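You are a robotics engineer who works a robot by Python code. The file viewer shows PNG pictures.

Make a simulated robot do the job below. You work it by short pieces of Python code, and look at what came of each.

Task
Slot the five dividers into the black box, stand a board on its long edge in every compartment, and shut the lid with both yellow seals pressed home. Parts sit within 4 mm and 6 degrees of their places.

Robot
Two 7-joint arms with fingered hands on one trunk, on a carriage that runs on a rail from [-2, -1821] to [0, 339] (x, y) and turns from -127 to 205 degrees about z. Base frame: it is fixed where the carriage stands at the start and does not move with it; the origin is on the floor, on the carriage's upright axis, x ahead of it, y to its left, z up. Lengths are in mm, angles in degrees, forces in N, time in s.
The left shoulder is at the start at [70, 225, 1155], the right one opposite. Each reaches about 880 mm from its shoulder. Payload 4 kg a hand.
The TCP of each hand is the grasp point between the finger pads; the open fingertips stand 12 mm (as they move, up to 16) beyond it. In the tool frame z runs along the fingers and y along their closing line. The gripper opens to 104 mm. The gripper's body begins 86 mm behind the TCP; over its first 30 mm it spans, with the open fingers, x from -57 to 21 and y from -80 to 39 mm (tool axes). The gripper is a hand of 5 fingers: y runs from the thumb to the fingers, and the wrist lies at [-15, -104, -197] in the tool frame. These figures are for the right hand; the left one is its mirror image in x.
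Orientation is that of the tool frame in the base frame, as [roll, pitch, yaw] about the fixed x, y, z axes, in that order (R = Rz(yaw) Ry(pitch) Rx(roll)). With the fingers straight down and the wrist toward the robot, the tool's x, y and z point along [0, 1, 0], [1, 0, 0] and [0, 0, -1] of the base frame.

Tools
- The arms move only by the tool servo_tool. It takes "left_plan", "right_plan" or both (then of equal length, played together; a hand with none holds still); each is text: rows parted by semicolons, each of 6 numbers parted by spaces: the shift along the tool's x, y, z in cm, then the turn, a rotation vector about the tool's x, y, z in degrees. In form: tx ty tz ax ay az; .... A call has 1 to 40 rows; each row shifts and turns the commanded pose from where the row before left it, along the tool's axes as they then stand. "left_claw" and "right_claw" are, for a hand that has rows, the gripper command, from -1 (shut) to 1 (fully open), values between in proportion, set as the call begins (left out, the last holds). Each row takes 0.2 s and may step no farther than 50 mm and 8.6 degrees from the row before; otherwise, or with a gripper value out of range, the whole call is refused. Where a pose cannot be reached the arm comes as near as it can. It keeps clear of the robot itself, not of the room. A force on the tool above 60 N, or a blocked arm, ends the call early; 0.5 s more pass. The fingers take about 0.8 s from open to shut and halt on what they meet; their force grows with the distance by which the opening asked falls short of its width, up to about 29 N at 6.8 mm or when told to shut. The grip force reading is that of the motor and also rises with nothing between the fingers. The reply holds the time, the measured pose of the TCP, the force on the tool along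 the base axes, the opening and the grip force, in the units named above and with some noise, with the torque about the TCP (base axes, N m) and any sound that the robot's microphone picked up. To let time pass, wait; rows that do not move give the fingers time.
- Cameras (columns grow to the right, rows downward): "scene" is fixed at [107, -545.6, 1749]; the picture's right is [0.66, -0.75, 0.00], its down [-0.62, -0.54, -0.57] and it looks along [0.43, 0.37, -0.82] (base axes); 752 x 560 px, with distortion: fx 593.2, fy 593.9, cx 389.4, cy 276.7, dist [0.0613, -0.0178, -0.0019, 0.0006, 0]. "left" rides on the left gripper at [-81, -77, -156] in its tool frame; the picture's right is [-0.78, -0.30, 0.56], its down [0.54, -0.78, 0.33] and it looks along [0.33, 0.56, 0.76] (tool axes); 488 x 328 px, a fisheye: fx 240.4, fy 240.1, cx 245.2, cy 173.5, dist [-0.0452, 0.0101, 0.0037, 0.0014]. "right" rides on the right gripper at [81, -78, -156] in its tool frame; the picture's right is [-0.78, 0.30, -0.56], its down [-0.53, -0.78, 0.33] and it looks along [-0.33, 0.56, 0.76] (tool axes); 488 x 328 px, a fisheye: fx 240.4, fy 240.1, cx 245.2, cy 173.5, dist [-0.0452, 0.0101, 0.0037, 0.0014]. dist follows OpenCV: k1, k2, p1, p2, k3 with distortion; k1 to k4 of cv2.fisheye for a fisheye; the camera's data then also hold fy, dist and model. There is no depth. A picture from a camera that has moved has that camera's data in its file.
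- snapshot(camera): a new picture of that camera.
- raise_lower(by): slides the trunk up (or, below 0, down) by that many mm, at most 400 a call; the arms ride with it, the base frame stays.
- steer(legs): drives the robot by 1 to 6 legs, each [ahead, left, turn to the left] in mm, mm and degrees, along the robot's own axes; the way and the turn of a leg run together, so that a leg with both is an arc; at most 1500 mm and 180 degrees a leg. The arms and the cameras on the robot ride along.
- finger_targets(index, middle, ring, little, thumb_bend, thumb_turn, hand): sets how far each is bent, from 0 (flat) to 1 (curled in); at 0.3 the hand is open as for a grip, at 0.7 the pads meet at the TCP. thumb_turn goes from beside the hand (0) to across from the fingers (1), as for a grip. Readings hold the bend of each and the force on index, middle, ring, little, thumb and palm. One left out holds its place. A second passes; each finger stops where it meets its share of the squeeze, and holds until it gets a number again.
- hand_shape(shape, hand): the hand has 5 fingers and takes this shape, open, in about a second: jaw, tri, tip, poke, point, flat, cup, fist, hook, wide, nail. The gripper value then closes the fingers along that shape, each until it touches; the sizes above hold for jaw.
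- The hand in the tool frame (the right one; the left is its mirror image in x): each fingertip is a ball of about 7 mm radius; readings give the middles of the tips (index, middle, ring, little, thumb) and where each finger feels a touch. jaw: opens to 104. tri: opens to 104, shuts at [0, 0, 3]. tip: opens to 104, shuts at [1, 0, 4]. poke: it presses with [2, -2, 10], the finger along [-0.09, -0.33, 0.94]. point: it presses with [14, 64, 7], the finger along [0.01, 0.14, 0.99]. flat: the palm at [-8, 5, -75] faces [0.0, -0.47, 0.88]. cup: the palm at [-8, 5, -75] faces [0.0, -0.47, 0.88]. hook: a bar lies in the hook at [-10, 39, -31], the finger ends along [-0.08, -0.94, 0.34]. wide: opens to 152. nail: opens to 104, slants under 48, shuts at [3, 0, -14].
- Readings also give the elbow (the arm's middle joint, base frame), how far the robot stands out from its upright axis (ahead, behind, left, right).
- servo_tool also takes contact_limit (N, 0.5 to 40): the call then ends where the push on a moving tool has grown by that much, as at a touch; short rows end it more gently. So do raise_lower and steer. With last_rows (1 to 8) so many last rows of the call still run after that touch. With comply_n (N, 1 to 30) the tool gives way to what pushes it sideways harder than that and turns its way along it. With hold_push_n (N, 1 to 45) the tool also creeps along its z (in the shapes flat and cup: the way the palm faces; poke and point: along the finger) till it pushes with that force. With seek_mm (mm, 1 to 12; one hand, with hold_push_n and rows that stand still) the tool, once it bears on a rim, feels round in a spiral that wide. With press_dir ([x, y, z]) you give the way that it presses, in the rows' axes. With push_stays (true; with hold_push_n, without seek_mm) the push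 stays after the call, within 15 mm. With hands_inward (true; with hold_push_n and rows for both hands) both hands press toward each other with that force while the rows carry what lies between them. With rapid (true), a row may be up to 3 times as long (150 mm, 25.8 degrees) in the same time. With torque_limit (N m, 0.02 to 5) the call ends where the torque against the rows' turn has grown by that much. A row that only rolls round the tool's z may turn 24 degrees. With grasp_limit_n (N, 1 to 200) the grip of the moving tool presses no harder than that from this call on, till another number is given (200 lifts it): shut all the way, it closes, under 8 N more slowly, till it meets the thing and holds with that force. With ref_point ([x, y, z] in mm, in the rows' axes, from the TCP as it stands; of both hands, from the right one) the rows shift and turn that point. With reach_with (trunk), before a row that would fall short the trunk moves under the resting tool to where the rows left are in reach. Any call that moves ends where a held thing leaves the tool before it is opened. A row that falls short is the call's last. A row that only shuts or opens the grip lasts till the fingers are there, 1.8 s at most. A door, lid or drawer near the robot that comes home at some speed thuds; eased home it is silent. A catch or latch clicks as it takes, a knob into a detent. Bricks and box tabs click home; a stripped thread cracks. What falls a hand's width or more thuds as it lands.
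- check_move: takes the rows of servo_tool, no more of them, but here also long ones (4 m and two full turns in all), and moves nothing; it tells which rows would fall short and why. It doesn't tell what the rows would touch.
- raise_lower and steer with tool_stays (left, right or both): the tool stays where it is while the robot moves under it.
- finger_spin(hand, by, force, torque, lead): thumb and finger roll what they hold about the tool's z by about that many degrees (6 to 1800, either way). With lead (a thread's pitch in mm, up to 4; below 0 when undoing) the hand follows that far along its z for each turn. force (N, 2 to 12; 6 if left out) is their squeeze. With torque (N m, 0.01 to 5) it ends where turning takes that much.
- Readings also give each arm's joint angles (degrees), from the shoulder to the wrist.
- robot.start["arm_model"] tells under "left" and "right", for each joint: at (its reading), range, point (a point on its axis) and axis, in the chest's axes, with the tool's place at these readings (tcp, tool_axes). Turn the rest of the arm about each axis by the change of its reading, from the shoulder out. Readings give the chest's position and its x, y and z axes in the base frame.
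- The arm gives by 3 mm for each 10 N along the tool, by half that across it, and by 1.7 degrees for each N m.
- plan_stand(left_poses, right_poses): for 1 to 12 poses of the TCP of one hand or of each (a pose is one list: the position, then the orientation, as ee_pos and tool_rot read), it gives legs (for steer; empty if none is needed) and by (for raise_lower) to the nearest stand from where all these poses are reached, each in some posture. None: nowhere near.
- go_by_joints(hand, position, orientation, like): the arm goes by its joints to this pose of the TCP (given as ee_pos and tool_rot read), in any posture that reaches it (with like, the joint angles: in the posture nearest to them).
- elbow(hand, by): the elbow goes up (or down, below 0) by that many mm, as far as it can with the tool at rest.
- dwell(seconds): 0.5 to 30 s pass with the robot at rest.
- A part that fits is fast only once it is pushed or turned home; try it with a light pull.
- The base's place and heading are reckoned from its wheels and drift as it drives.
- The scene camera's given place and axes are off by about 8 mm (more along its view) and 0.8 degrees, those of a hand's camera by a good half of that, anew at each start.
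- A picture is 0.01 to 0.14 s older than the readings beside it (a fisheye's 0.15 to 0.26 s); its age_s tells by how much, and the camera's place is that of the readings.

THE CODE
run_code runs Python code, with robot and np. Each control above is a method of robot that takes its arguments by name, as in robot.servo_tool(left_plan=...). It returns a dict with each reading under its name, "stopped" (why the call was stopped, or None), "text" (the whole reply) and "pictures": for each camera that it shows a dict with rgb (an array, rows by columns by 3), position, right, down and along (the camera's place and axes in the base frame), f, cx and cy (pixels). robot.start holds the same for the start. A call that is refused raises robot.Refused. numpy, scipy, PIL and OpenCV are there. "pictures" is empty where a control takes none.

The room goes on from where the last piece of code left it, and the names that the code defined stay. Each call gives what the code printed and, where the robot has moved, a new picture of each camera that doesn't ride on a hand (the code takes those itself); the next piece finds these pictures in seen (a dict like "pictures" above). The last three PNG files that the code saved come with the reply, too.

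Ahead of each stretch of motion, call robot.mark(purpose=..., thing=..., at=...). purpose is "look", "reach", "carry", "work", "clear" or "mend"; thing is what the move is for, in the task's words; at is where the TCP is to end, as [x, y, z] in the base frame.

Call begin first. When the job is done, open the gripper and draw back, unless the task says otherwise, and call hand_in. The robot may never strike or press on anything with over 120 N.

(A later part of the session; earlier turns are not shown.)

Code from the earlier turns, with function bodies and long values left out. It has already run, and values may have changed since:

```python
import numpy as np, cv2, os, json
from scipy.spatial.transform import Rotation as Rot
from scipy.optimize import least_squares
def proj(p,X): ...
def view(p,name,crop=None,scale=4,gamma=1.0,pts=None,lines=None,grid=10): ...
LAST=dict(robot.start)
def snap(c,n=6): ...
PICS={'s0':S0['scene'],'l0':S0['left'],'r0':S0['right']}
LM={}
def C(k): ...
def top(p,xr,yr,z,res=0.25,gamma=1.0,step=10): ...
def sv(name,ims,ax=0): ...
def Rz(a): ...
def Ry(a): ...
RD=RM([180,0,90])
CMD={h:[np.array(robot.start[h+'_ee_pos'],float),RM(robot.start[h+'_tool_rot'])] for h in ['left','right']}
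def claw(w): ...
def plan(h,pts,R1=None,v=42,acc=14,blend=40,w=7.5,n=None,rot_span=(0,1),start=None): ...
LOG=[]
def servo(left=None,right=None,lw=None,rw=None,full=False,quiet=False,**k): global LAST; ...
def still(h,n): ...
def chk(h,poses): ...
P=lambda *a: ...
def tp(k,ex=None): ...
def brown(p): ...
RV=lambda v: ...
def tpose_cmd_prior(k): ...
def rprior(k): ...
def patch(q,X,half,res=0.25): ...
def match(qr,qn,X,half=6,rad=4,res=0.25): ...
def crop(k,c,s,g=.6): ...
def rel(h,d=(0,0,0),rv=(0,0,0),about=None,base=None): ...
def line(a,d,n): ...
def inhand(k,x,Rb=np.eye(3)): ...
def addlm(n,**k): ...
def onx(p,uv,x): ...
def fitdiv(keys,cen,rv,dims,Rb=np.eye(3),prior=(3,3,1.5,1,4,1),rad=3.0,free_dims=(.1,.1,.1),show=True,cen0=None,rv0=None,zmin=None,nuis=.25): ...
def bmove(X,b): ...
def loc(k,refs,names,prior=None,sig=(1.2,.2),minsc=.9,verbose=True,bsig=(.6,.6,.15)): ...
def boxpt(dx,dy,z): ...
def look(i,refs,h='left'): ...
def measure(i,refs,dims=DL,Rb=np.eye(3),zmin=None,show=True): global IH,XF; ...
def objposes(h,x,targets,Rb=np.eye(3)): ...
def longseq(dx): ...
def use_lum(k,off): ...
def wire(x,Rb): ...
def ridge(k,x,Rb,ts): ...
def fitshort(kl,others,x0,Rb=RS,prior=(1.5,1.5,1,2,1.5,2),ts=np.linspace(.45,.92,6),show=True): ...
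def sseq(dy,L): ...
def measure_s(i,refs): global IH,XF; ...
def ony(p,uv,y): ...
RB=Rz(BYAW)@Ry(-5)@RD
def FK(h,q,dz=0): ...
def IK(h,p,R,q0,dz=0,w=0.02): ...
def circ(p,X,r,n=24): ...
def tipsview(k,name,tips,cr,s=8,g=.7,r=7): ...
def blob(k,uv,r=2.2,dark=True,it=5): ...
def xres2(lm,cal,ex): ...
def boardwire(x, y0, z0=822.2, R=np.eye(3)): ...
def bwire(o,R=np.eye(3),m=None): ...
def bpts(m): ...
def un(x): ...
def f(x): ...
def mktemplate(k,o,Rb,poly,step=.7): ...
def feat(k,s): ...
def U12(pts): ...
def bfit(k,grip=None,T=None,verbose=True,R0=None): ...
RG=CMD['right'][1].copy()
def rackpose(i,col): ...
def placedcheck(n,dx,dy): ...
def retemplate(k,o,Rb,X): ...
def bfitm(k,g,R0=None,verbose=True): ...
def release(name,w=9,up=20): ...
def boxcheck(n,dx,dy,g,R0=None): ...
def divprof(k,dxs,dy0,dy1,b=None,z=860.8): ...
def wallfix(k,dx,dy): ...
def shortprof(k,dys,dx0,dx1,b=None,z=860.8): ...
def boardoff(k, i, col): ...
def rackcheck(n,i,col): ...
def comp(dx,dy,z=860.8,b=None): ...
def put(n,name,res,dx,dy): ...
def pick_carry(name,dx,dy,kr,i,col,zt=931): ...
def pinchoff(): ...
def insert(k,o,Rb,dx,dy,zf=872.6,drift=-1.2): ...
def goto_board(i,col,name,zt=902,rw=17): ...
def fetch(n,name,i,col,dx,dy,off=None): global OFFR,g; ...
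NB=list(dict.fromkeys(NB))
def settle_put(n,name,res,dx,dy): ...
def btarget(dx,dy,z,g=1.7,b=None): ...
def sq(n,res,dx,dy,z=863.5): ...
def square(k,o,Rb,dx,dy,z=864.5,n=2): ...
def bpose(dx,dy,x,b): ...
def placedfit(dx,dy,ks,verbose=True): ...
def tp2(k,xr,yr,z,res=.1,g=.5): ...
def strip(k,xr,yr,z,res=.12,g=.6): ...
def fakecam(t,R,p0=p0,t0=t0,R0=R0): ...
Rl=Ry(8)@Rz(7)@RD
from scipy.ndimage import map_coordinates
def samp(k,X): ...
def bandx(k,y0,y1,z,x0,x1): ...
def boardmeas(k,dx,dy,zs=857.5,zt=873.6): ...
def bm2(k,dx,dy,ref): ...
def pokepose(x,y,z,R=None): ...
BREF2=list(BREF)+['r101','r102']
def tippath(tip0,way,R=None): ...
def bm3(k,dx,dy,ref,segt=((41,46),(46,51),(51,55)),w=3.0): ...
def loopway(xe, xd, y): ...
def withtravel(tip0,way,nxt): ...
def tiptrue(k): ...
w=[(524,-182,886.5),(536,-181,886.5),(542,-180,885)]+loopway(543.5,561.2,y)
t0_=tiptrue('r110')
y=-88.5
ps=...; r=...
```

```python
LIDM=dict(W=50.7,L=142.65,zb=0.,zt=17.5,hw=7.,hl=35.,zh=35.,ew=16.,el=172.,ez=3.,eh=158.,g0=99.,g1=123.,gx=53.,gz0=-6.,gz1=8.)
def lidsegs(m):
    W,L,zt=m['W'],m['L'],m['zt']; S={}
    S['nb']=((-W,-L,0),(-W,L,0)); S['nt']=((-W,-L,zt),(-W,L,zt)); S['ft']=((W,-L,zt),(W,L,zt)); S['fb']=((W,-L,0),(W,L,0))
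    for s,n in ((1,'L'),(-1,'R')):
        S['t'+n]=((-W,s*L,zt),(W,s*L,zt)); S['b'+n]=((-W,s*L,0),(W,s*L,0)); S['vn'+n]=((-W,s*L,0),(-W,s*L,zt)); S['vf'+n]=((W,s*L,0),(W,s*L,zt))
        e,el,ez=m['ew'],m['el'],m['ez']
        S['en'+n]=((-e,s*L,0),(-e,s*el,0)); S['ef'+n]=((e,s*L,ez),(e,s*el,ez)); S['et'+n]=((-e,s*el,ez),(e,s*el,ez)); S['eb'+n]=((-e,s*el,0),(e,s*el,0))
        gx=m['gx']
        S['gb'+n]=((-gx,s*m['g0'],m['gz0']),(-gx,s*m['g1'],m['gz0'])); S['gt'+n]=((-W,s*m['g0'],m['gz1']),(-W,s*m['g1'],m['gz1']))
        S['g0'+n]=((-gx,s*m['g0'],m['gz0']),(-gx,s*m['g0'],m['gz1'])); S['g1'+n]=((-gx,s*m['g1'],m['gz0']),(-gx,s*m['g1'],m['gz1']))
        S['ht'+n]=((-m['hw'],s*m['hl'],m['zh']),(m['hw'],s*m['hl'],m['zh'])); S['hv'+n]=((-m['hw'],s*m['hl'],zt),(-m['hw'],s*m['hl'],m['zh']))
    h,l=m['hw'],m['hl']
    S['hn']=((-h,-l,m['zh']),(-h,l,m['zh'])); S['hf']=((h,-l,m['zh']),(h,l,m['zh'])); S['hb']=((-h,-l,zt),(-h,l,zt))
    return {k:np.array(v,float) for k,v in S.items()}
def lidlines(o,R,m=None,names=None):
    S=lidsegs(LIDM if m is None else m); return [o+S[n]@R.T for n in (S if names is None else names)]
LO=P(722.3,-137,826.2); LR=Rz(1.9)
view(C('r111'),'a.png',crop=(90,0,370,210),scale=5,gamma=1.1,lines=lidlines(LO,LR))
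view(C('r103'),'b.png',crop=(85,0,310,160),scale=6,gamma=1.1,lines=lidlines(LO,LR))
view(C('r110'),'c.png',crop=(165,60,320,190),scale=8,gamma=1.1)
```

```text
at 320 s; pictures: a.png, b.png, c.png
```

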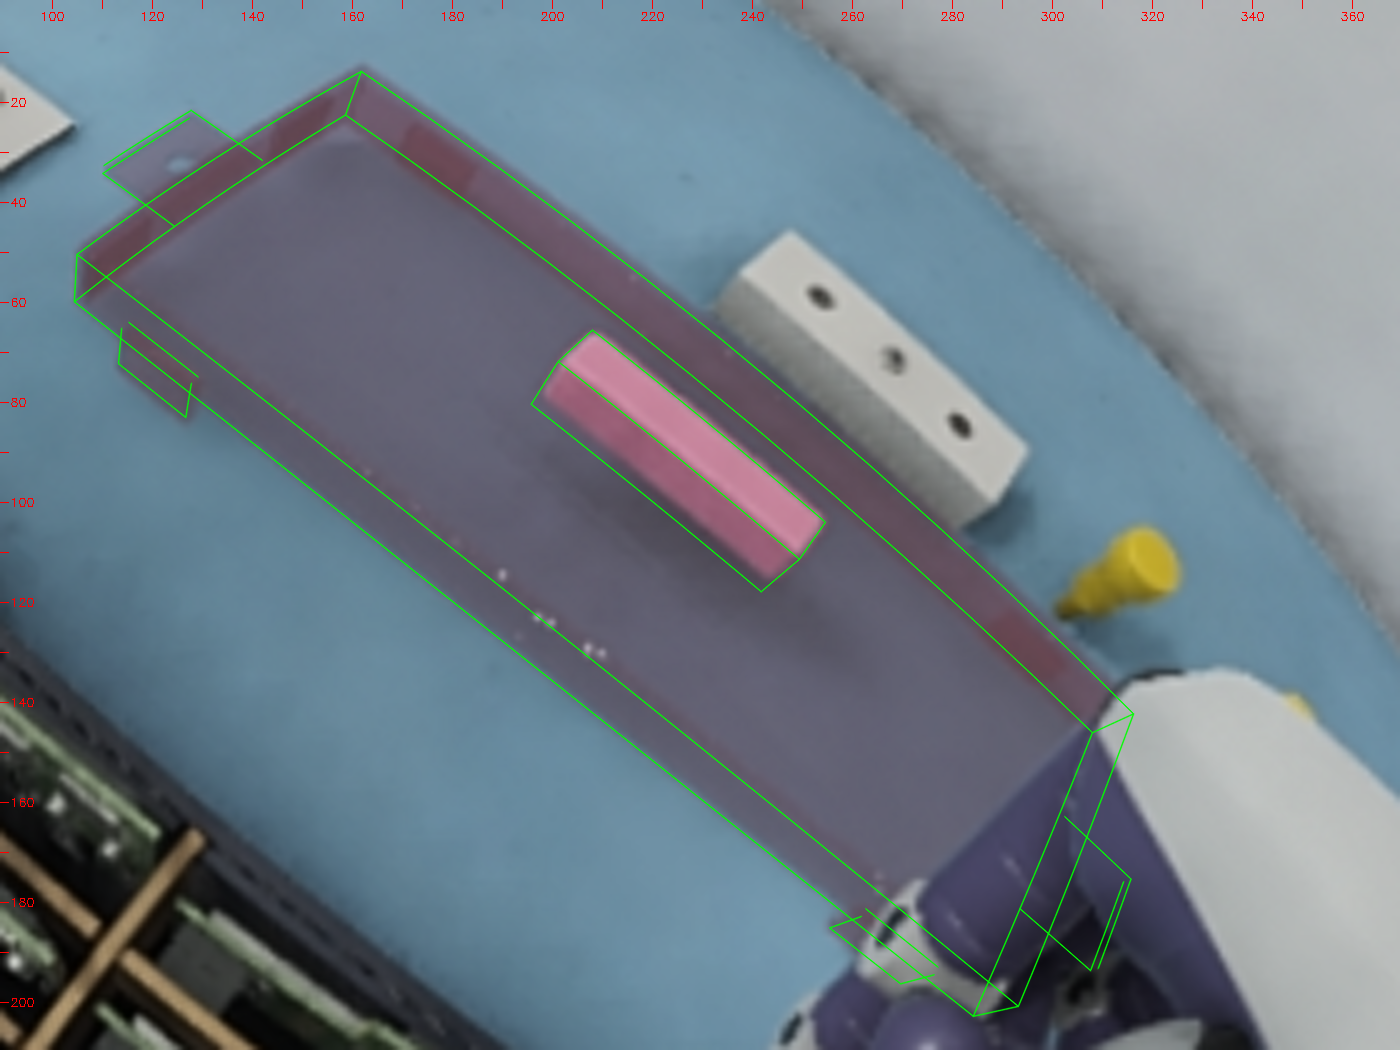

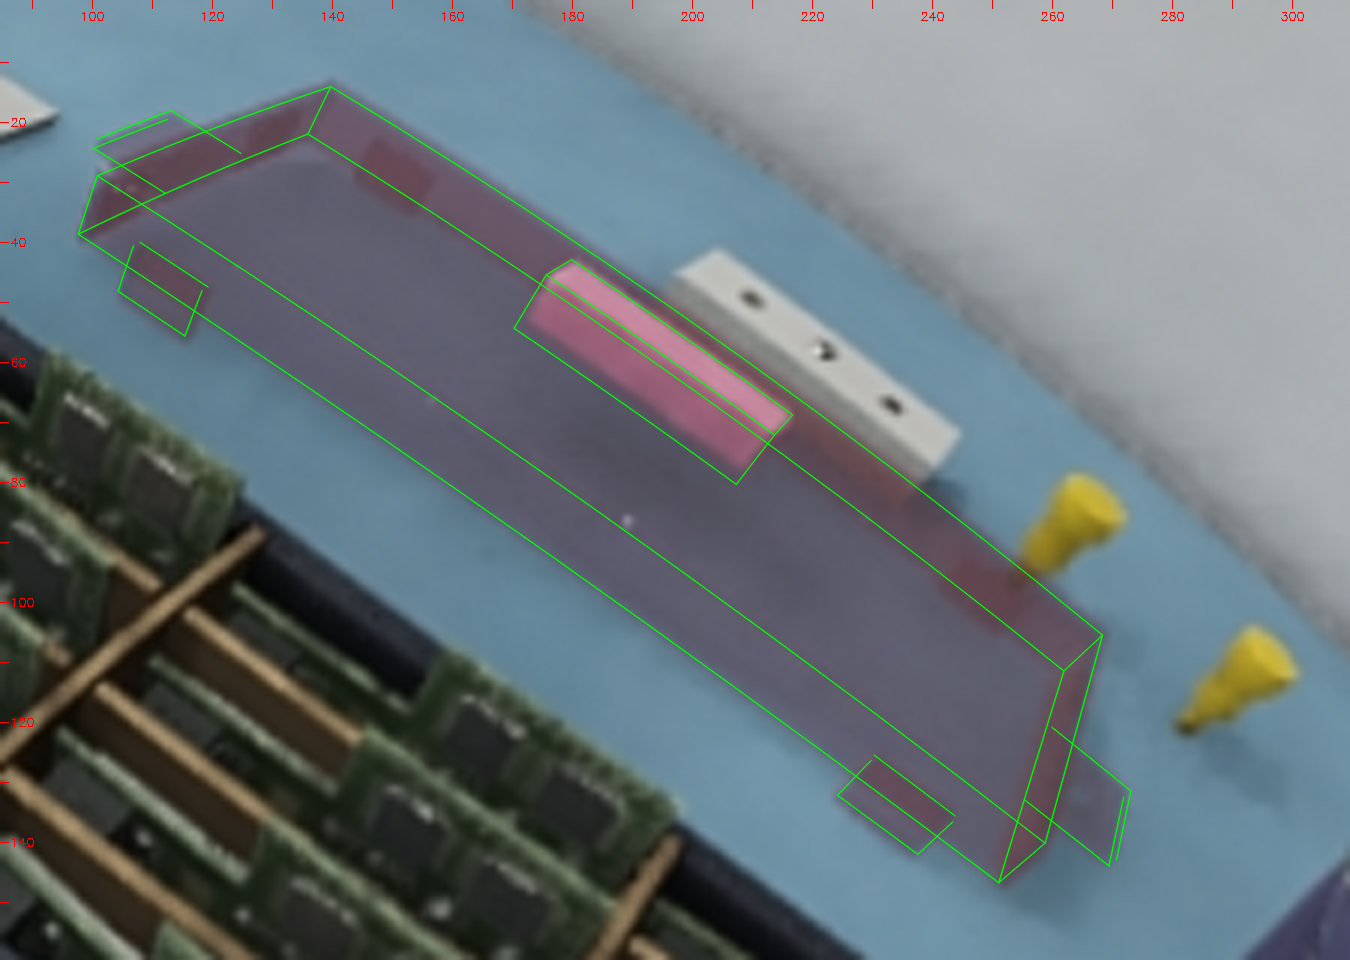

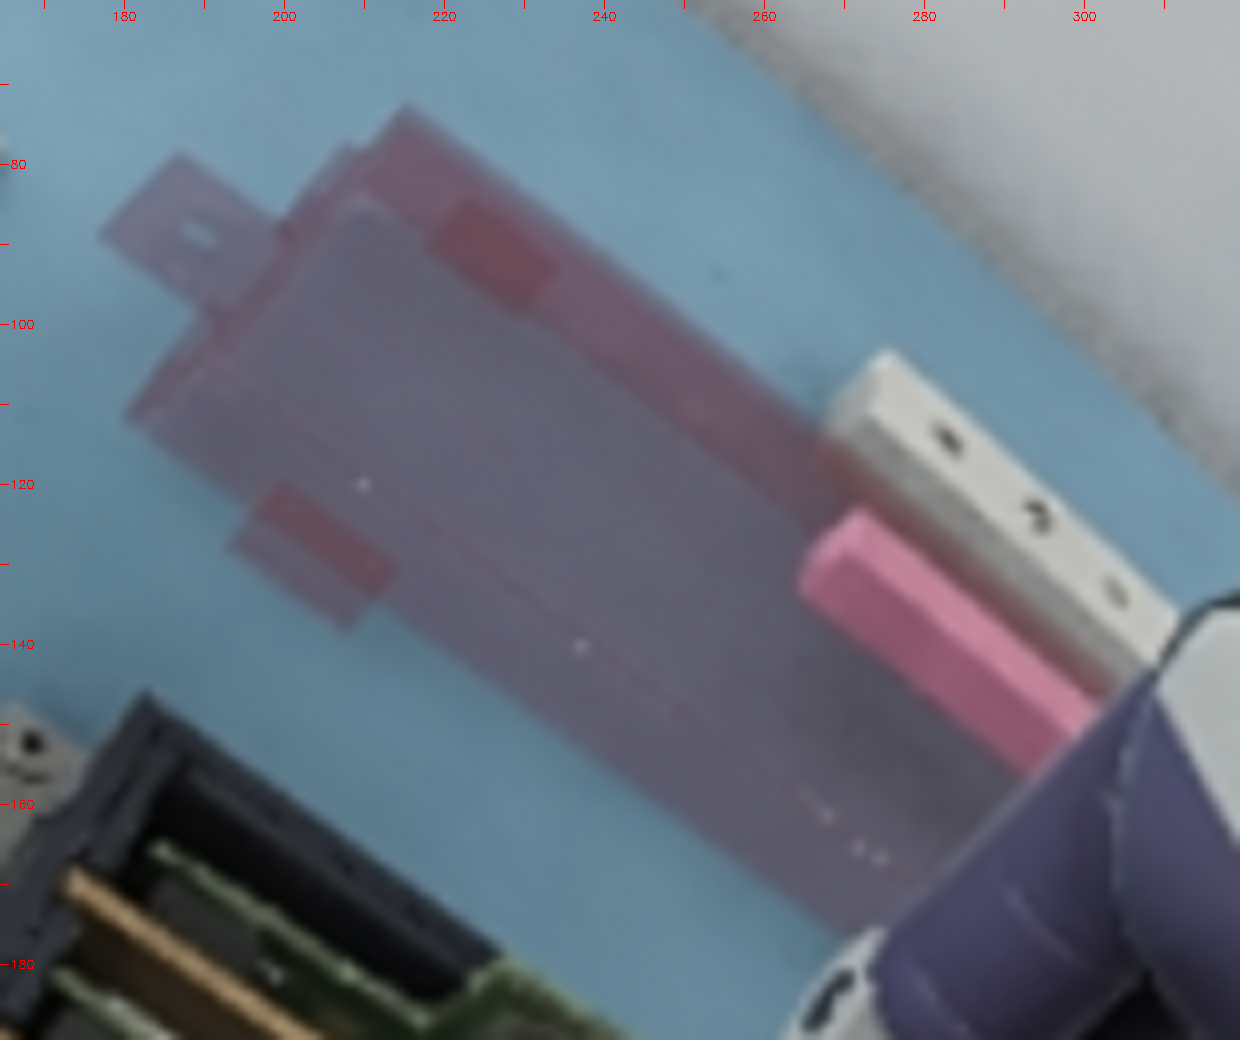

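```python
HANDPOLY={'poke':[(233,212),(243,195),(262,175),(280,160),(306,138),(320,128),(345,128),(488,230),(488,328),(280,328),(255,280),(238,245)],
 'tri':[(228,205),(240,180),(257,157),(305,136),(320,128),(345,128),(488,230),(488,328),(280,328),(255,270),(226,240)]}
def inhand(uv,shape):
    poly=np.array(HANDPOLY[shape],np.float32)
    return np.array([cv2.pointPolygonTest(poly,(float(u),float(v)),True)>-3 for u,v in uv])
def feat(k,mode):
    im=PICS[k]['rgb'].astype(np.float32)
    if mode=='red': return im[...,0]-im[...,1]*.5-im[...,2]*.5
    if mode=='g': return im[...,1]
    if mode=='lum': return im.mean(2)
    if mode=='r': return im[...,0]
def edgeobs(k,a,b,mode='g',rad=2.0,step=4.,sign=0,shape=None,trim=2.5,mingrad=2.0):
    p=C(k); F=feat(k,mode); L=np.linalg.norm(b-a); n=max(2,int((L-2*trim)/step)+1); ts=np.linspace(trim/L,1-trim/L,n)
    X=a+ts[:,None]*(b-a); uv=proj(p,X); d=proj(p,X+(b-a)/L*.5)-uv; d/=np.linalg.norm(d,axis=1)[:,None]; nn=np.c_[-d[:,1],d[:,0]]
    H,W=F.shape; ok=(uv[:,0]>3)&(uv[:,1]>3)&(uv[:,0]<W-4)&(uv[:,1]<H-4)
    if p['cam']!='scene': ok&=np.hypot(uv[:,0]-245,uv[:,1]-173)<250
    if shape: ok&=~inhand(uv,shape)
    out=[]; s=np.arange(-rad-.6,rad+.61,.1)
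    for t,q,dd,m in zip(ts[ok],uv[ok],d[ok],nn[ok]):
        Q=q+s[None,:,None]*m+np.array([-1,0,1.])[:,None,None]*dd
        v=map_coordinates(F,[Q[...,1],Q[...,0]],order=3,mode='nearest').mean(0); g=(v[10:]-v[:-10]); ss=s[5:-5]
        g=np.abs(g) if sign==0 else g*sign
        i=g.argmax()
        if 0<i<len(g)-1 and g[i]>mingrad:
            w=np.clip(g-.7*g[i],0,None)*(np.abs(ss-ss[i])<1.2); out.append((t,q+m*(w@ss)/w.sum(),m,g[i]))
    return out
def lidfit(views,o,R,free,m=None,rad=2.0,iters=3,dof=(0,1,2,5),sig=(20,20,20,10,10,10),verbose=True):
    m=dict(LIDM if m is None else m); o=np.array(o,float); o0=o.copy(); R0=R.copy(); x=np.zeros(6); dof=list(dof)
    for it in range(iters):
        S=lidsegs(m); ob=[]
        for k,names,shape in views:
            for n in names:
                a,b=o+S[n]@R.T; e=edgeobs(k,a,b,'r' if n[0]=='h' else 'g',rad if it==0 else min(rad,1.5),shape=shape)
                if e: ob.append((k,n,np.array([q[0] for q in e]),np.array([q[1] for q in e]),np.array([q[2] for q in e])))
        cams={k:C(k) for k,_,_ in views}
        def un(z):
            xx=np.zeros(6); xx[dof]=z[:len(dof)]; mm=dict(m); mm.update(dict(zip(free,z[len(dof):]))); return o0+xx[:3],RV(xx[3:])@R0,mm,xx
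        def res(z):
            oo,RR,mm,xx=un(z); S=lidsegs(mm); out=[]
            for k,n,t,q,nn in ob:
                a,b=oo+S[n]@RR.T; out.append(((proj(cams[k],a+t[:,None]*(b-a))-q)*nn).sum(1))
            return out
        def f(z):
            r=np.concatenate([a/np.sqrt(max(1,len(a)/6)) for a in res(z)])/.2
            return np.r_[np.sign(r)*np.sqrt(np.log1p((r/1.5)**2))*1.5,z[:len(dof)]/np.array(sig)[dof]]
        s=least_squares(f,np.r_[x[dof],[m[n] for n in free]]); o,R,m,x=un(s.x)
    if verbose:
        sd=np.sqrt(np.diag(np.linalg.pinv(s.jac.T@s.jac)))
        print('o',o.round(2),'rv',np.degrees(Rot.from_matrix(R).as_rotvec()).round(2),'sd',sd[:len(dof)].round(2),{n:(round(m[n],2),round(sd[len(dof)+i],2)) for i,n in enumerate(free)})
        print({(k,n):(round(float(np.median(r_)),2),len(r_)) for (k,n,*_),r_ in zip(ob,res(s.x)) if abs(np.median(r_))>.3})
    return o,R,m
LIDM['zt']=19.; LIDM['zhb']=21.5
_ls=lidsegs
def lidsegs(m):
    S=_ls(m); h,l=m['hw'],m['hl']; S['hb']=np.array(((-h,-l,m['zhb']),(-h,l,m['zhb'])))
    for s,n in ((1,'L'),(-1,'R')): S['hv'+n][0,2]=m['zhb']
    return S
base=['nb','ft','hn','hf','hb','htL','htR','hvL','hvR','gbL','gbR','g0L','g1L','g0R','g1R','etL','efL','enL']
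V=[('r111',base+['tL','vnL'],'poke'),('r102',base+['tL','vnL'],'tri'),('r103',base+['vnL','vnR','tR','etR','efR','enR'],'poke'),('r105',base+['vnL','vnR','tR','etR','efR','enR'],'poke'),('r110',[b for b in base if b not in('hvL',)],'poke'),('r107',base+['vnL'],'poke'),('r101b',base+['vnL','vnR','tR'],'tri')]
LO,LR,LIDM2=lidfit(V,LO,LR,['W','L','zt','hw','hl','zh','zhb','ew','el','g0','g1','gz0'])
view(C('r111'),'a.png',crop=(90,0,370,210),scale=5,gamma=1.1,lines=lidlines(LO,LR,LIDM2))
view(C('s111'),'b.png',crop=(350,180,580,320),scale=6,gamma=1.1,lines=lidlines(LO,LR,LIDM2))
```

```text
o [ 723.7  -136.98  824.82] rv [0.   0.   1.96] sd [0.08 0.03 0.07 0.02] {'W': (np.float64(51.2), np.float64(0.06)), 'L': (np.float64(143.46), np.float64(0.07)), 'zt': (np.float64(20.09), np.float64(0.09)), 'hw': (np.float64(7.16), np.float64(0.05)), 'hl': (np.float64(34.63), np.float64(0.04)), 'zh': (np.float64(35.8), np.float64(0.06)), 'zhb': (np.float64(22.39), np.float64(0.08)), 'ew': (np.float64(16.37), np.float64(0.06)), 'el': (np.float64(172.26), np.float64(0.08)), 'g0': (np.float64(97.82), np.float64(0.1)), 'g1': (np.float64(123.63), np.float64(0.1)), 'gz0': (np.float64(-7.75), np.float64(0.08))}
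{('r111', 'gbL'): (0.93, 6), ('r111', 'g1L'): (0.59, 3), ('r102', 'gbL'): (0.83, 6), ('r102', 'g1L'): (0.59, 3), ('r102', 'vnL'): (-0.39, 4), ('r103', 'g0L'): (-0.31, 3), ('r103', 'g0R'): (-0.92, 3), ('r103', 'enL'): (0.62, 5), ('r103', 'vnR'): (-1.02, 4), ('r105', 'g0L'): (-0.38, 3), ('r105', 'g0R'): (-0.86, 3), ('r105', 'vnR'): (-1.03, 4), ('r105', 'enR'): (-0.36, 6), ('r110', 'htL'): (1.24, 1), ('r110', 'g1L'): (-1.08, 3), ('r107', 'htL'): (0.48, 3), ('r107', 'hvL'): (0.75, 3), ('r107', 'hvR'): (0.38, 3), ('r107', 'g0L'): (0.52, 3), ('r107', 'g1L'): (-0.57, 3), ('r107', 'vnL'): (0.8, 4), ('r101b', 'htR'): (-0.32, 3), ('r101b', 'g1L'): (0.59, 3), ('r101b', 'g0R'): (-1.17, 3), ('r101b', 'vnL'): (-0.31, 4)}
at 320 s; pictures: a.png, b.png
```

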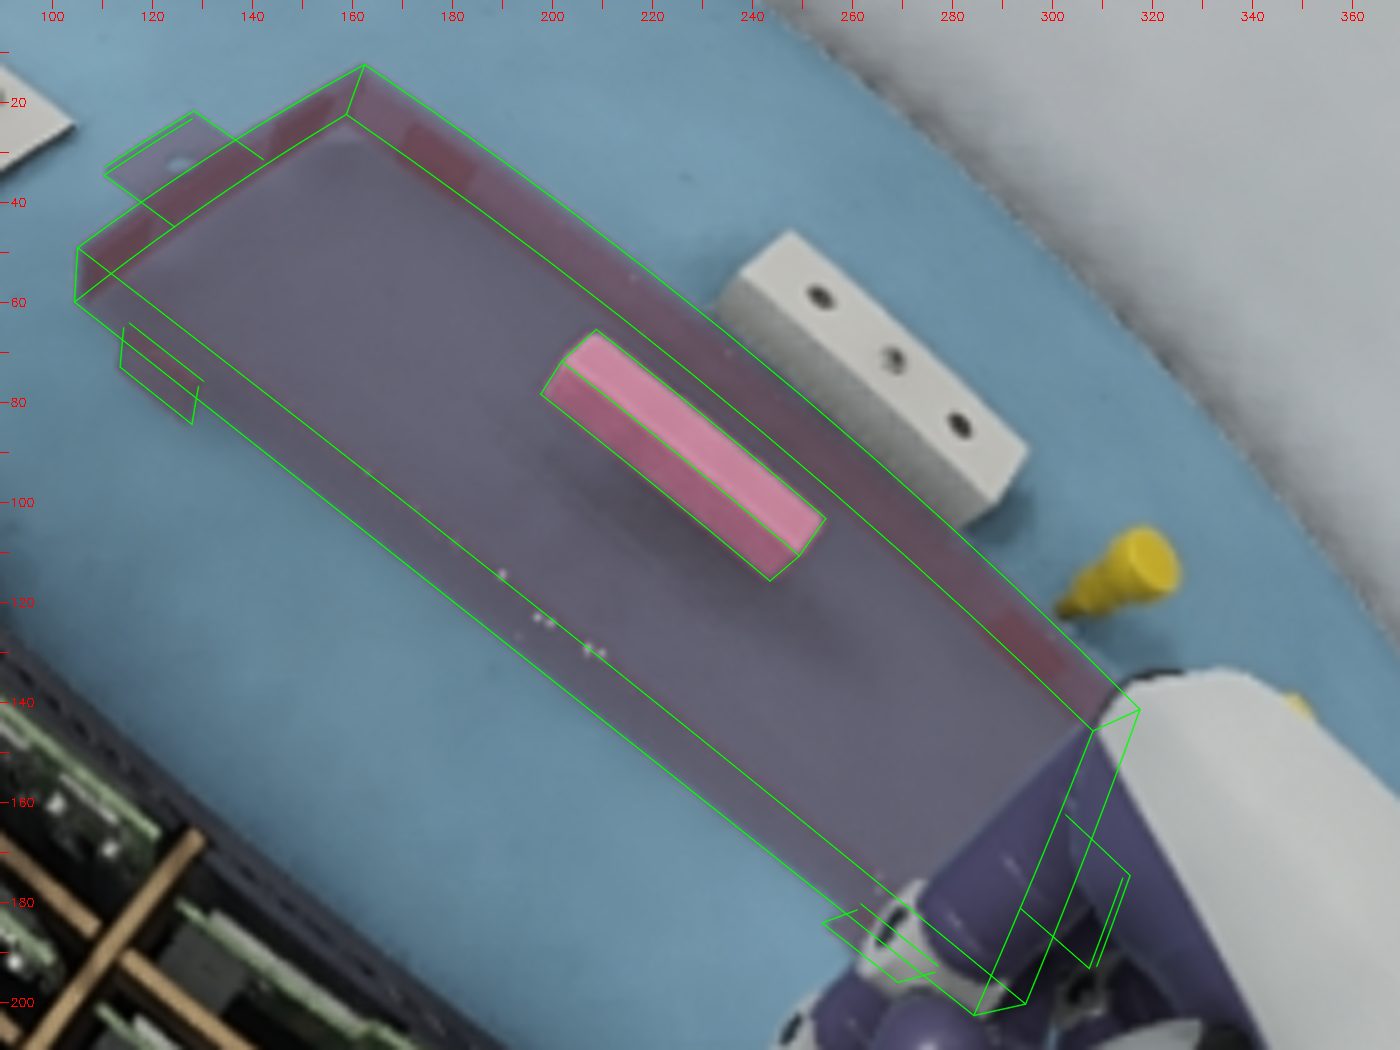

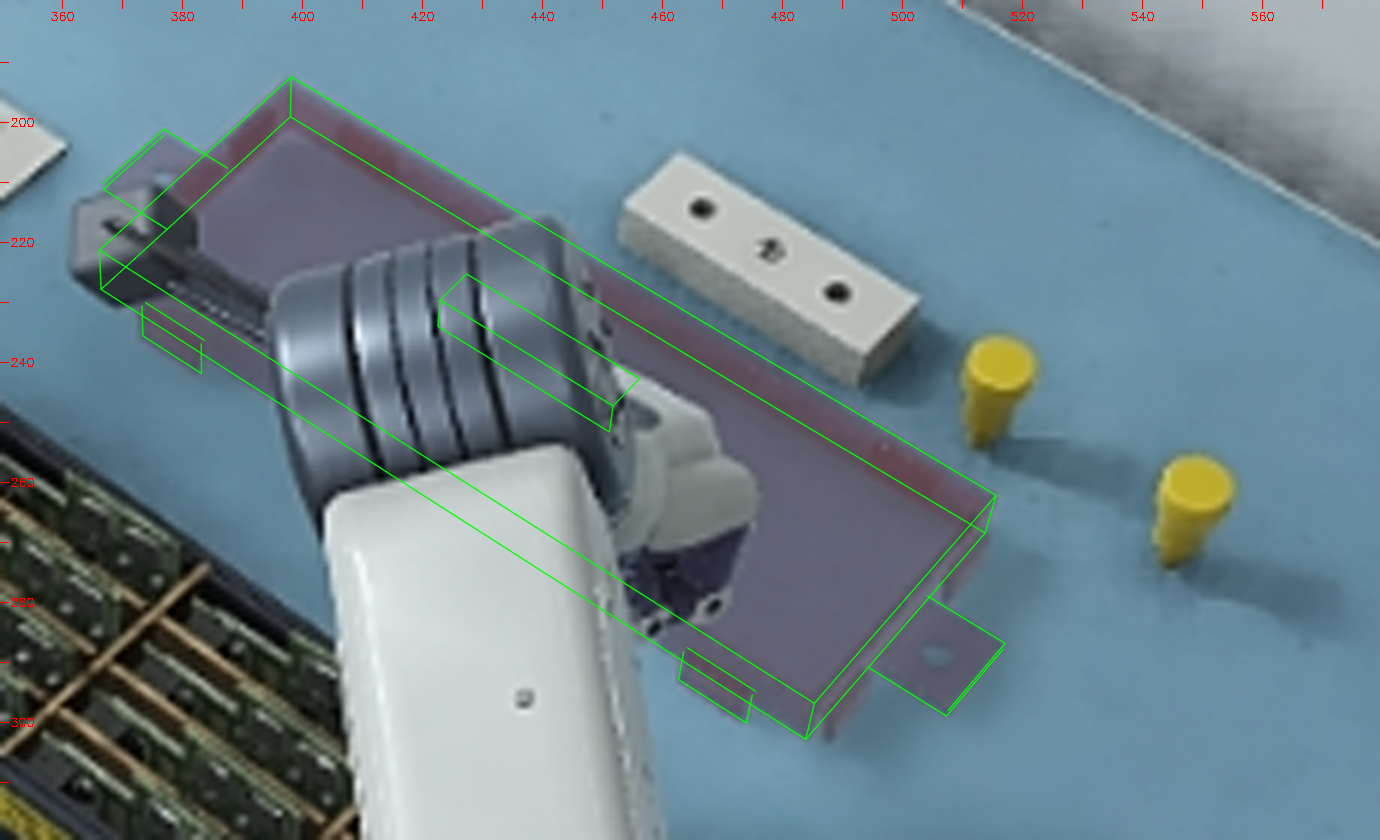

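```python
print(np.degrees(Rot.from_matrix(RB@RD.T).as_rotvec()),np.degrees(Rot.from_matrix(RG@RD.T).as_rotvec()))
RH=Rz(1.96)@Ry(-3)@RD
robot.mark(purpose='reach',thing='lid',at=[723,-137,859])
r=robot.hand_shape(shape='tri',hand='right'); LAST.update(r); LOG.append(r)
tgt=P(721.5,-137,880)
ps=plan('right',[P(700,-150,899),tgt],RH,blend=20)
chk('right',ps)
r=servo(right=ps+[ps[-1]]*2,rw=32)
PICS['r112']=snap('right',8)
loc('r112',BREF2+['r110','r111'],NB)
view(C('r112'),'a.png',scale=3,gamma=.9,lines=lidlines(LO,LR,LIDM2))
```

```text
[ 0.00523599 -4.99999817  0.11992384] [-0.35376623 -4.15254417  5.09853223]
every row is in reach
right fingertips at the last pose, as now bent (base frame): [[781.0, -125.0, 879.0], [781.0, -143.0, 878.0], [714.0, -162.0, 934.0], [713.0, -173.0, 940.0], [665.0, -139.0, 874.0]]
t 323.3 stopped None []
right pos [ 721.8 -136.4  879.5] rot [176.9, 0.3, 92.0] d [ 0.3  0.6 -0.5] [-0.3  -0.11  0.04] F [0.6, -0.7, 0.4] T [-0.01, 0.02, 0.01] w 31.8 gf 0.1
   ff [0.1, 0.0, 0.0, 0.0, 0.0, 0.1] tips [[9.4, 23.4, 3.1], [-8.1, 22.7, 4.4], [-24.0, -6.8, -55.1], [-36.2, -8.5, -62.4], [-0.4, -24.0, 3.1]] q [69.1, 26.7, -68.8, 75.0, 40.9, -66.5, 46.1]
   extra {'left_mean force': [0.21, 0.05, -0.34], 'right_mean force': [0.29, 0.16, 0.03], "right joints allow a turn about the tool's z of": [90.0, -80.0]}
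r112 [ 0.94  1.81 -0.11  0.16 -0.08  0.01] [0.6  0.76 0.53] box [ 0.2  -1.   -0.03] [0.6  0.6  0.15] n 3 {'h1': [-0.5, -0.0]}
  true tcp [ 723.44 -135.56  878.72] vs cmd [ 1.94  1.44 -1.28] [-0.11 -0.13  0.03]
at 323 s; pictures: scene, a.png
```

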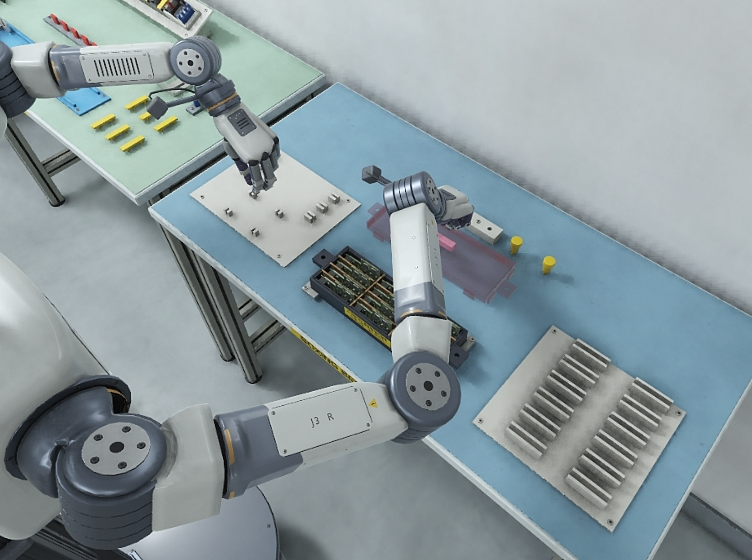

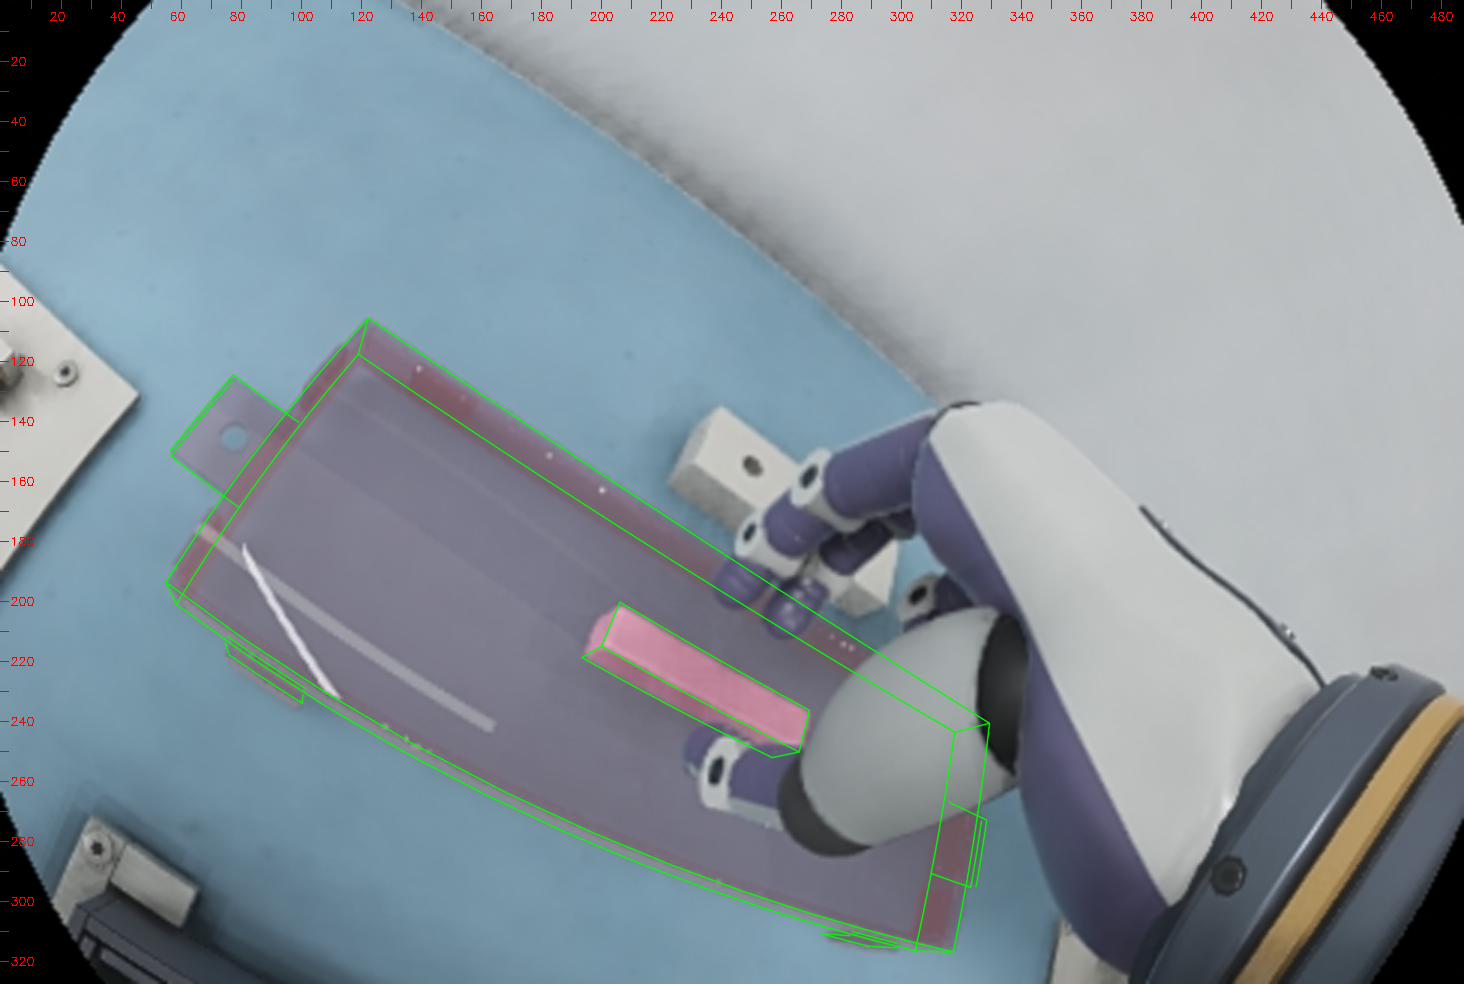

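```python
HANDPOLY['tri32']=[(228,205),(236,180),(257,152),(305,134),(320,128),(345,128),(488,230),(488,328),(352,328),(335,300),(328,268),(280,290),(255,280),(226,270),(224,240),(262,238),(262,215)]
V2=V+[('r112',['nb','ft','hn','hf','htL','gbL','gbR','etL','efL','enL','tR'],'tri32')]
m=dict(LIDM2); m['gx']=55.5; m['gz0']=-5.5
LO,LR,LIDM=lidfit(V2,LO,LR,['W','L','zt','hw','hl','zh','zhb','ew','el','g0','g1','gz0','gx'],m=m)
o_,R_,_=lidfit([V2[-1]],LO,LR,[],dof=(0,1,2,5))
sv('a.png',[crop('r112',(45,95,135,240),7,.9),crop('r112',(255,255,345,328),7,.9)],1)
sv('b.png',[top(C('r112'),(660,790),(-60,45),822,res=.12,gamma=1.1)])
```

```text
o [ 723.74 -137.06  824.88] rv [0.   0.   1.97] sd [0.06 0.03 0.06 0.02] {'W': (np.float64(51.36), np.float64(0.05)), 'L': (np.float64(143.53), np.float64(0.07)), 'zt': (np.float64(19.98), np.float64(0.08)), 'hw': (np.float64(7.0), np.float64(0.04)), 'hl': (np.float64(34.67), np.float64(0.04)), 'zh': (np.float64(35.71), np.float64(0.06)), 'zhb': (np.float64(22.18), np.float64(0.08)), 'ew': (np.float64(16.26), np.float64(0.04)), 'el': (np.float64(172.26), np.float64(0.06)), 'g0': (np.float64(98.28), np.float64(0.09)), 'g1': (np.float64(122.72), np.float64(0.09)), 'gz0': (np.float64(-6.09), np.float64(0.14)), 'gx': (np.float64(54.91), np.float64(0.13))}
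{('r111', 'hvR'): (0.3, 3), ('r111', 'g0L'): (-1.06, 2), ('r102', 'g0L'): (-1.24, 2), ('r102', 'vnL'): (-0.47, 4), ('r103', 'hvR'): (0.34, 3), ('r103', 'g0L'): (-1.1, 3), ('r103', 'enL'): (0.71, 5), ('r103', 'vnR'): (-0.93, 4), ('r105', 'hvR'): (0.32, 3), ('r105', 'g0L'): (-1.19, 3), ('r105', 'vnR'): (-0.95, 4), ('r105', 'enR'): (-0.46, 6), ('r110', 'htL'): (1.25, 1), ('r107', 'htL'): (0.5, 3), ('r107', 'hvL'): (0.77, 3), ('r107', 'hvR'): (0.43, 3), ('r107', 'vnL'): (0.78, 4), ('r101b', 'g0L'): (-1.27, 3), ('r101b', 'g0R'): (-0.5, 3), ('r101b', 'g1R'): (-0.32, 3), ('r101b', 'vnL'): (-0.37, 4), ('r112', 'nb'): (0.37, 62), ('r112', 'hn'): (-0.34, 10), ('r112', 'hf'): (0.54, 14), ('r112', 'gbL'): (-1.05, 5), ('r112', 'gbR'): (0.7, 5)}
o [ 723.57 -137.19  825.12] rv [0.   0.   1.93] sd [0.07 0.07 0.1  0.03] {}
{('r112', 'nb'): (0.32, 60), ('r112', 'hn'): (-0.37, 9), ('r112', 'hf'): (0.49, 14), ('r112', 'gbL'): (-1.11, 5), ('r112', 'gbR'): (0.57, 4)}
at 323 s; pictures: a.png, b.png
```

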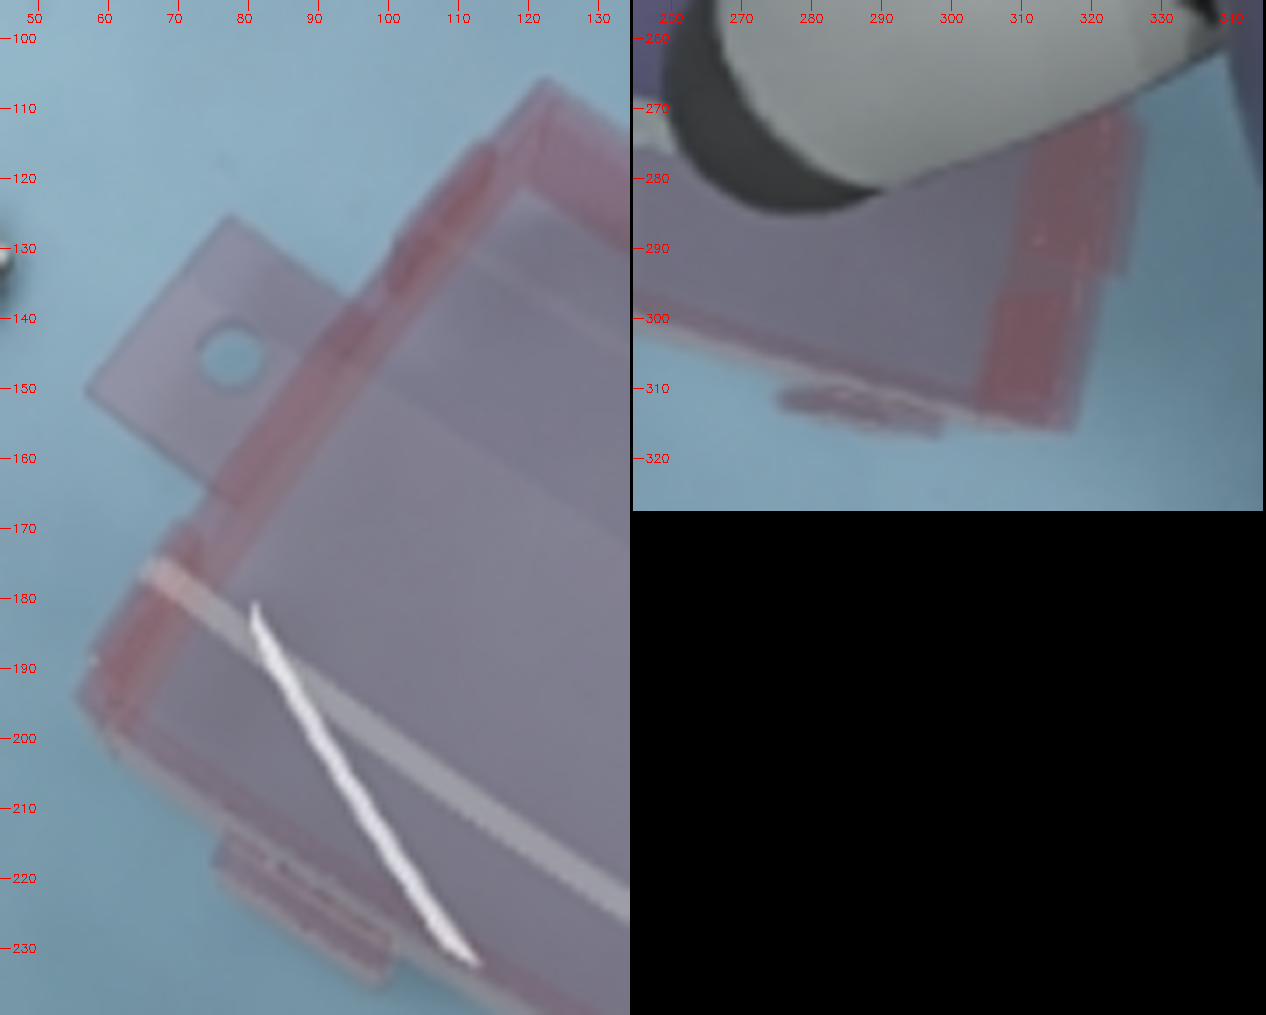

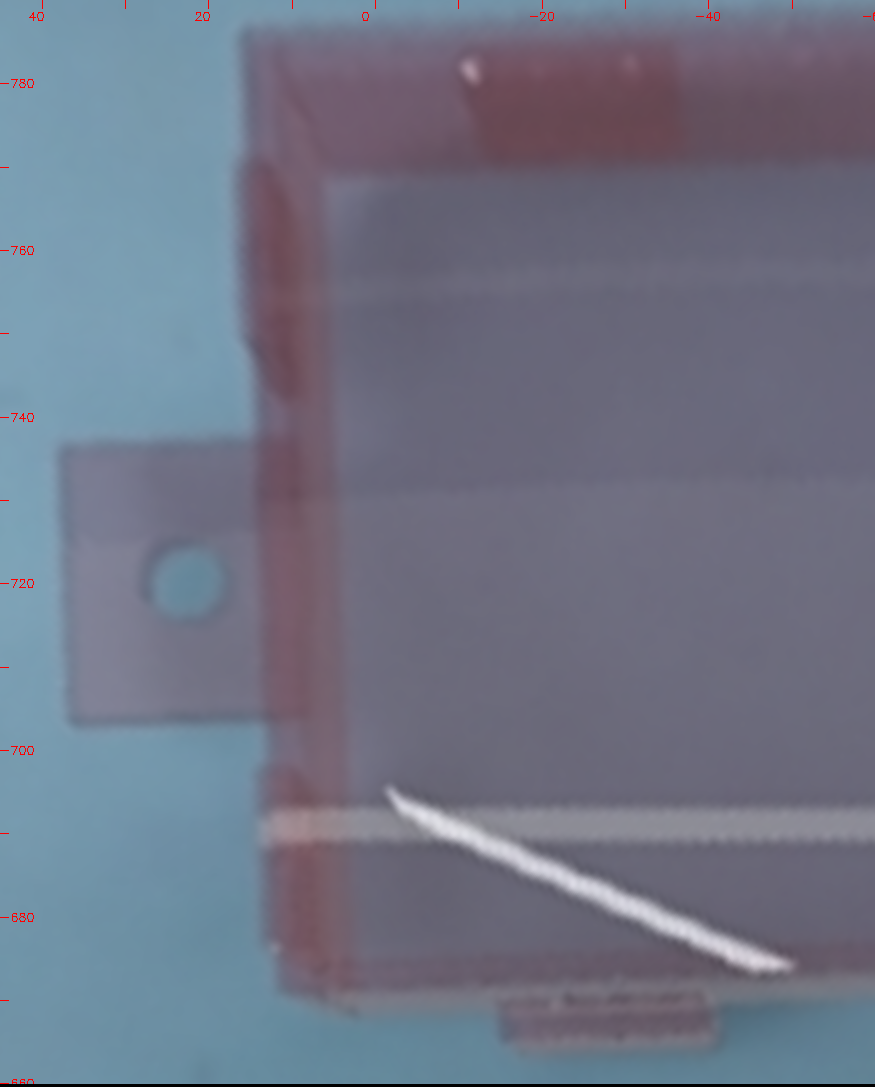

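```python
t_,_=tp('r112')
d=P(723.5,-137.1,858.9)-t_; print(d)
a=CMD['right']
ps=[(a[0]+d*f,a[1]) for f in (.25,.5,.72,.88,1.)]
r=servo(right=ps,rw=24,contact_limit=3)
if not r['stopped']:
    r=servo(right=still('right',3),rw=0,grasp_limit_n=18)
    PICS['r113']=snap('right',6); loc('r113',['r112'],NB)
    o_,R_,_=lidfit([('r113',['nb','ft','hn','hf','htL','etL','efL','enL','tR'],'tri')],LO,LR,[],dof=range(6),rad=3)
    view(C('r113'),'a.png',scale=3,gamma=.9,lines=lidlines(o_,R_,LIDM))
    print(r['right_touch'])
```

```text
[  0.05643734  -1.54231405 -19.82114865]
t 324.7 stopped None []
right pos [ 722.6 -139.2  859.6] rot [176.9, 0.3, 92.0] d [ 1.  -0.7 -0.6] [-0.3  -0.11  0.04] F [0.0, 0.8, 1.8] T [0.01, 0.01, 0.02] w 23.0 gf 0.1
   ff [0.0, 0.1, 0.1, 0.0, 1.9, 0.1] tips [[8.7, 18.9, 3.7], [-8.8, 19.0, 4.2], [-25.1, -6.7, -56.1], [-36.2, -8.5, -62.4], [-0.4, -17.9, 3.1]] q [67.4, 26.6, -69.0, 74.0, 39.6, -64.4, 46.4]
   extra {'right_touch': [None, None, None, None, [3.5, -23.2, 12.6]], "right joints allow a turn about the tool's z of": [90.0, -80.0]}
t 326.1 stopped None []
right pos [ 722.8 -137.9  861.4] rot [176.9, 0.3, 92.0] d [1.2 0.6 1.2] [-0.3  -0.11  0.04] F [0.7, 0.0, 0.7] T [0.01, -0.01, -0.08] w 11.1 gf 17.8
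   ff [9.0, 7.8, 0.0, 0.1, 16.2, 0.0] tips [[8.8, 12.2, 3.4], [-9.7, 12.1, 3.1], [-25.0, -7.4, -60.6], [-35.8, -8.1, -66.4], [1.1, -11.1, 1.7]] q [67.3, 26.5, -69.0, 73.9, 39.6, -64.4, 46.3]
   extra {'left_mean force': [-0.16, 0.08, 0.05], 'right_mean force': [0.3, 0.07, 1.51], 'right_touch': [[8.7, 7.9, 2.9], [-8.6, 7.6, 2.5], None, None, [0.8, -5.8, 3.4]], "right joints allow a turn about the tool's z of": [90.0, -80.0]}
r113 [ 1.44  1.84  1.25  0.14 -0.03  0.02] [0.55 0.73 0.48] box [ 0.2  -1.   -0.03] [0.6  0.6  0.15] n 3 {}
  true tcp [ 724.24 -137.08  858.66] vs cmd [ 2.69  1.46 -1.52] [-0.13 -0.17  0.03]
o [ 724.3  -137.    825.83] rv [-0.24  0.07  1.75] sd [0.14 0.07 0.3  0.13 0.15 0.06] {}
{('r113', 'hf'): (0.64, 3)}
[[8.7, 7.9, 2.9], [-8.6, 7.6, 2.5], None, None, [0.8, -5.8, 3.4]]
at 326 s; pictures: scene, a.png
```

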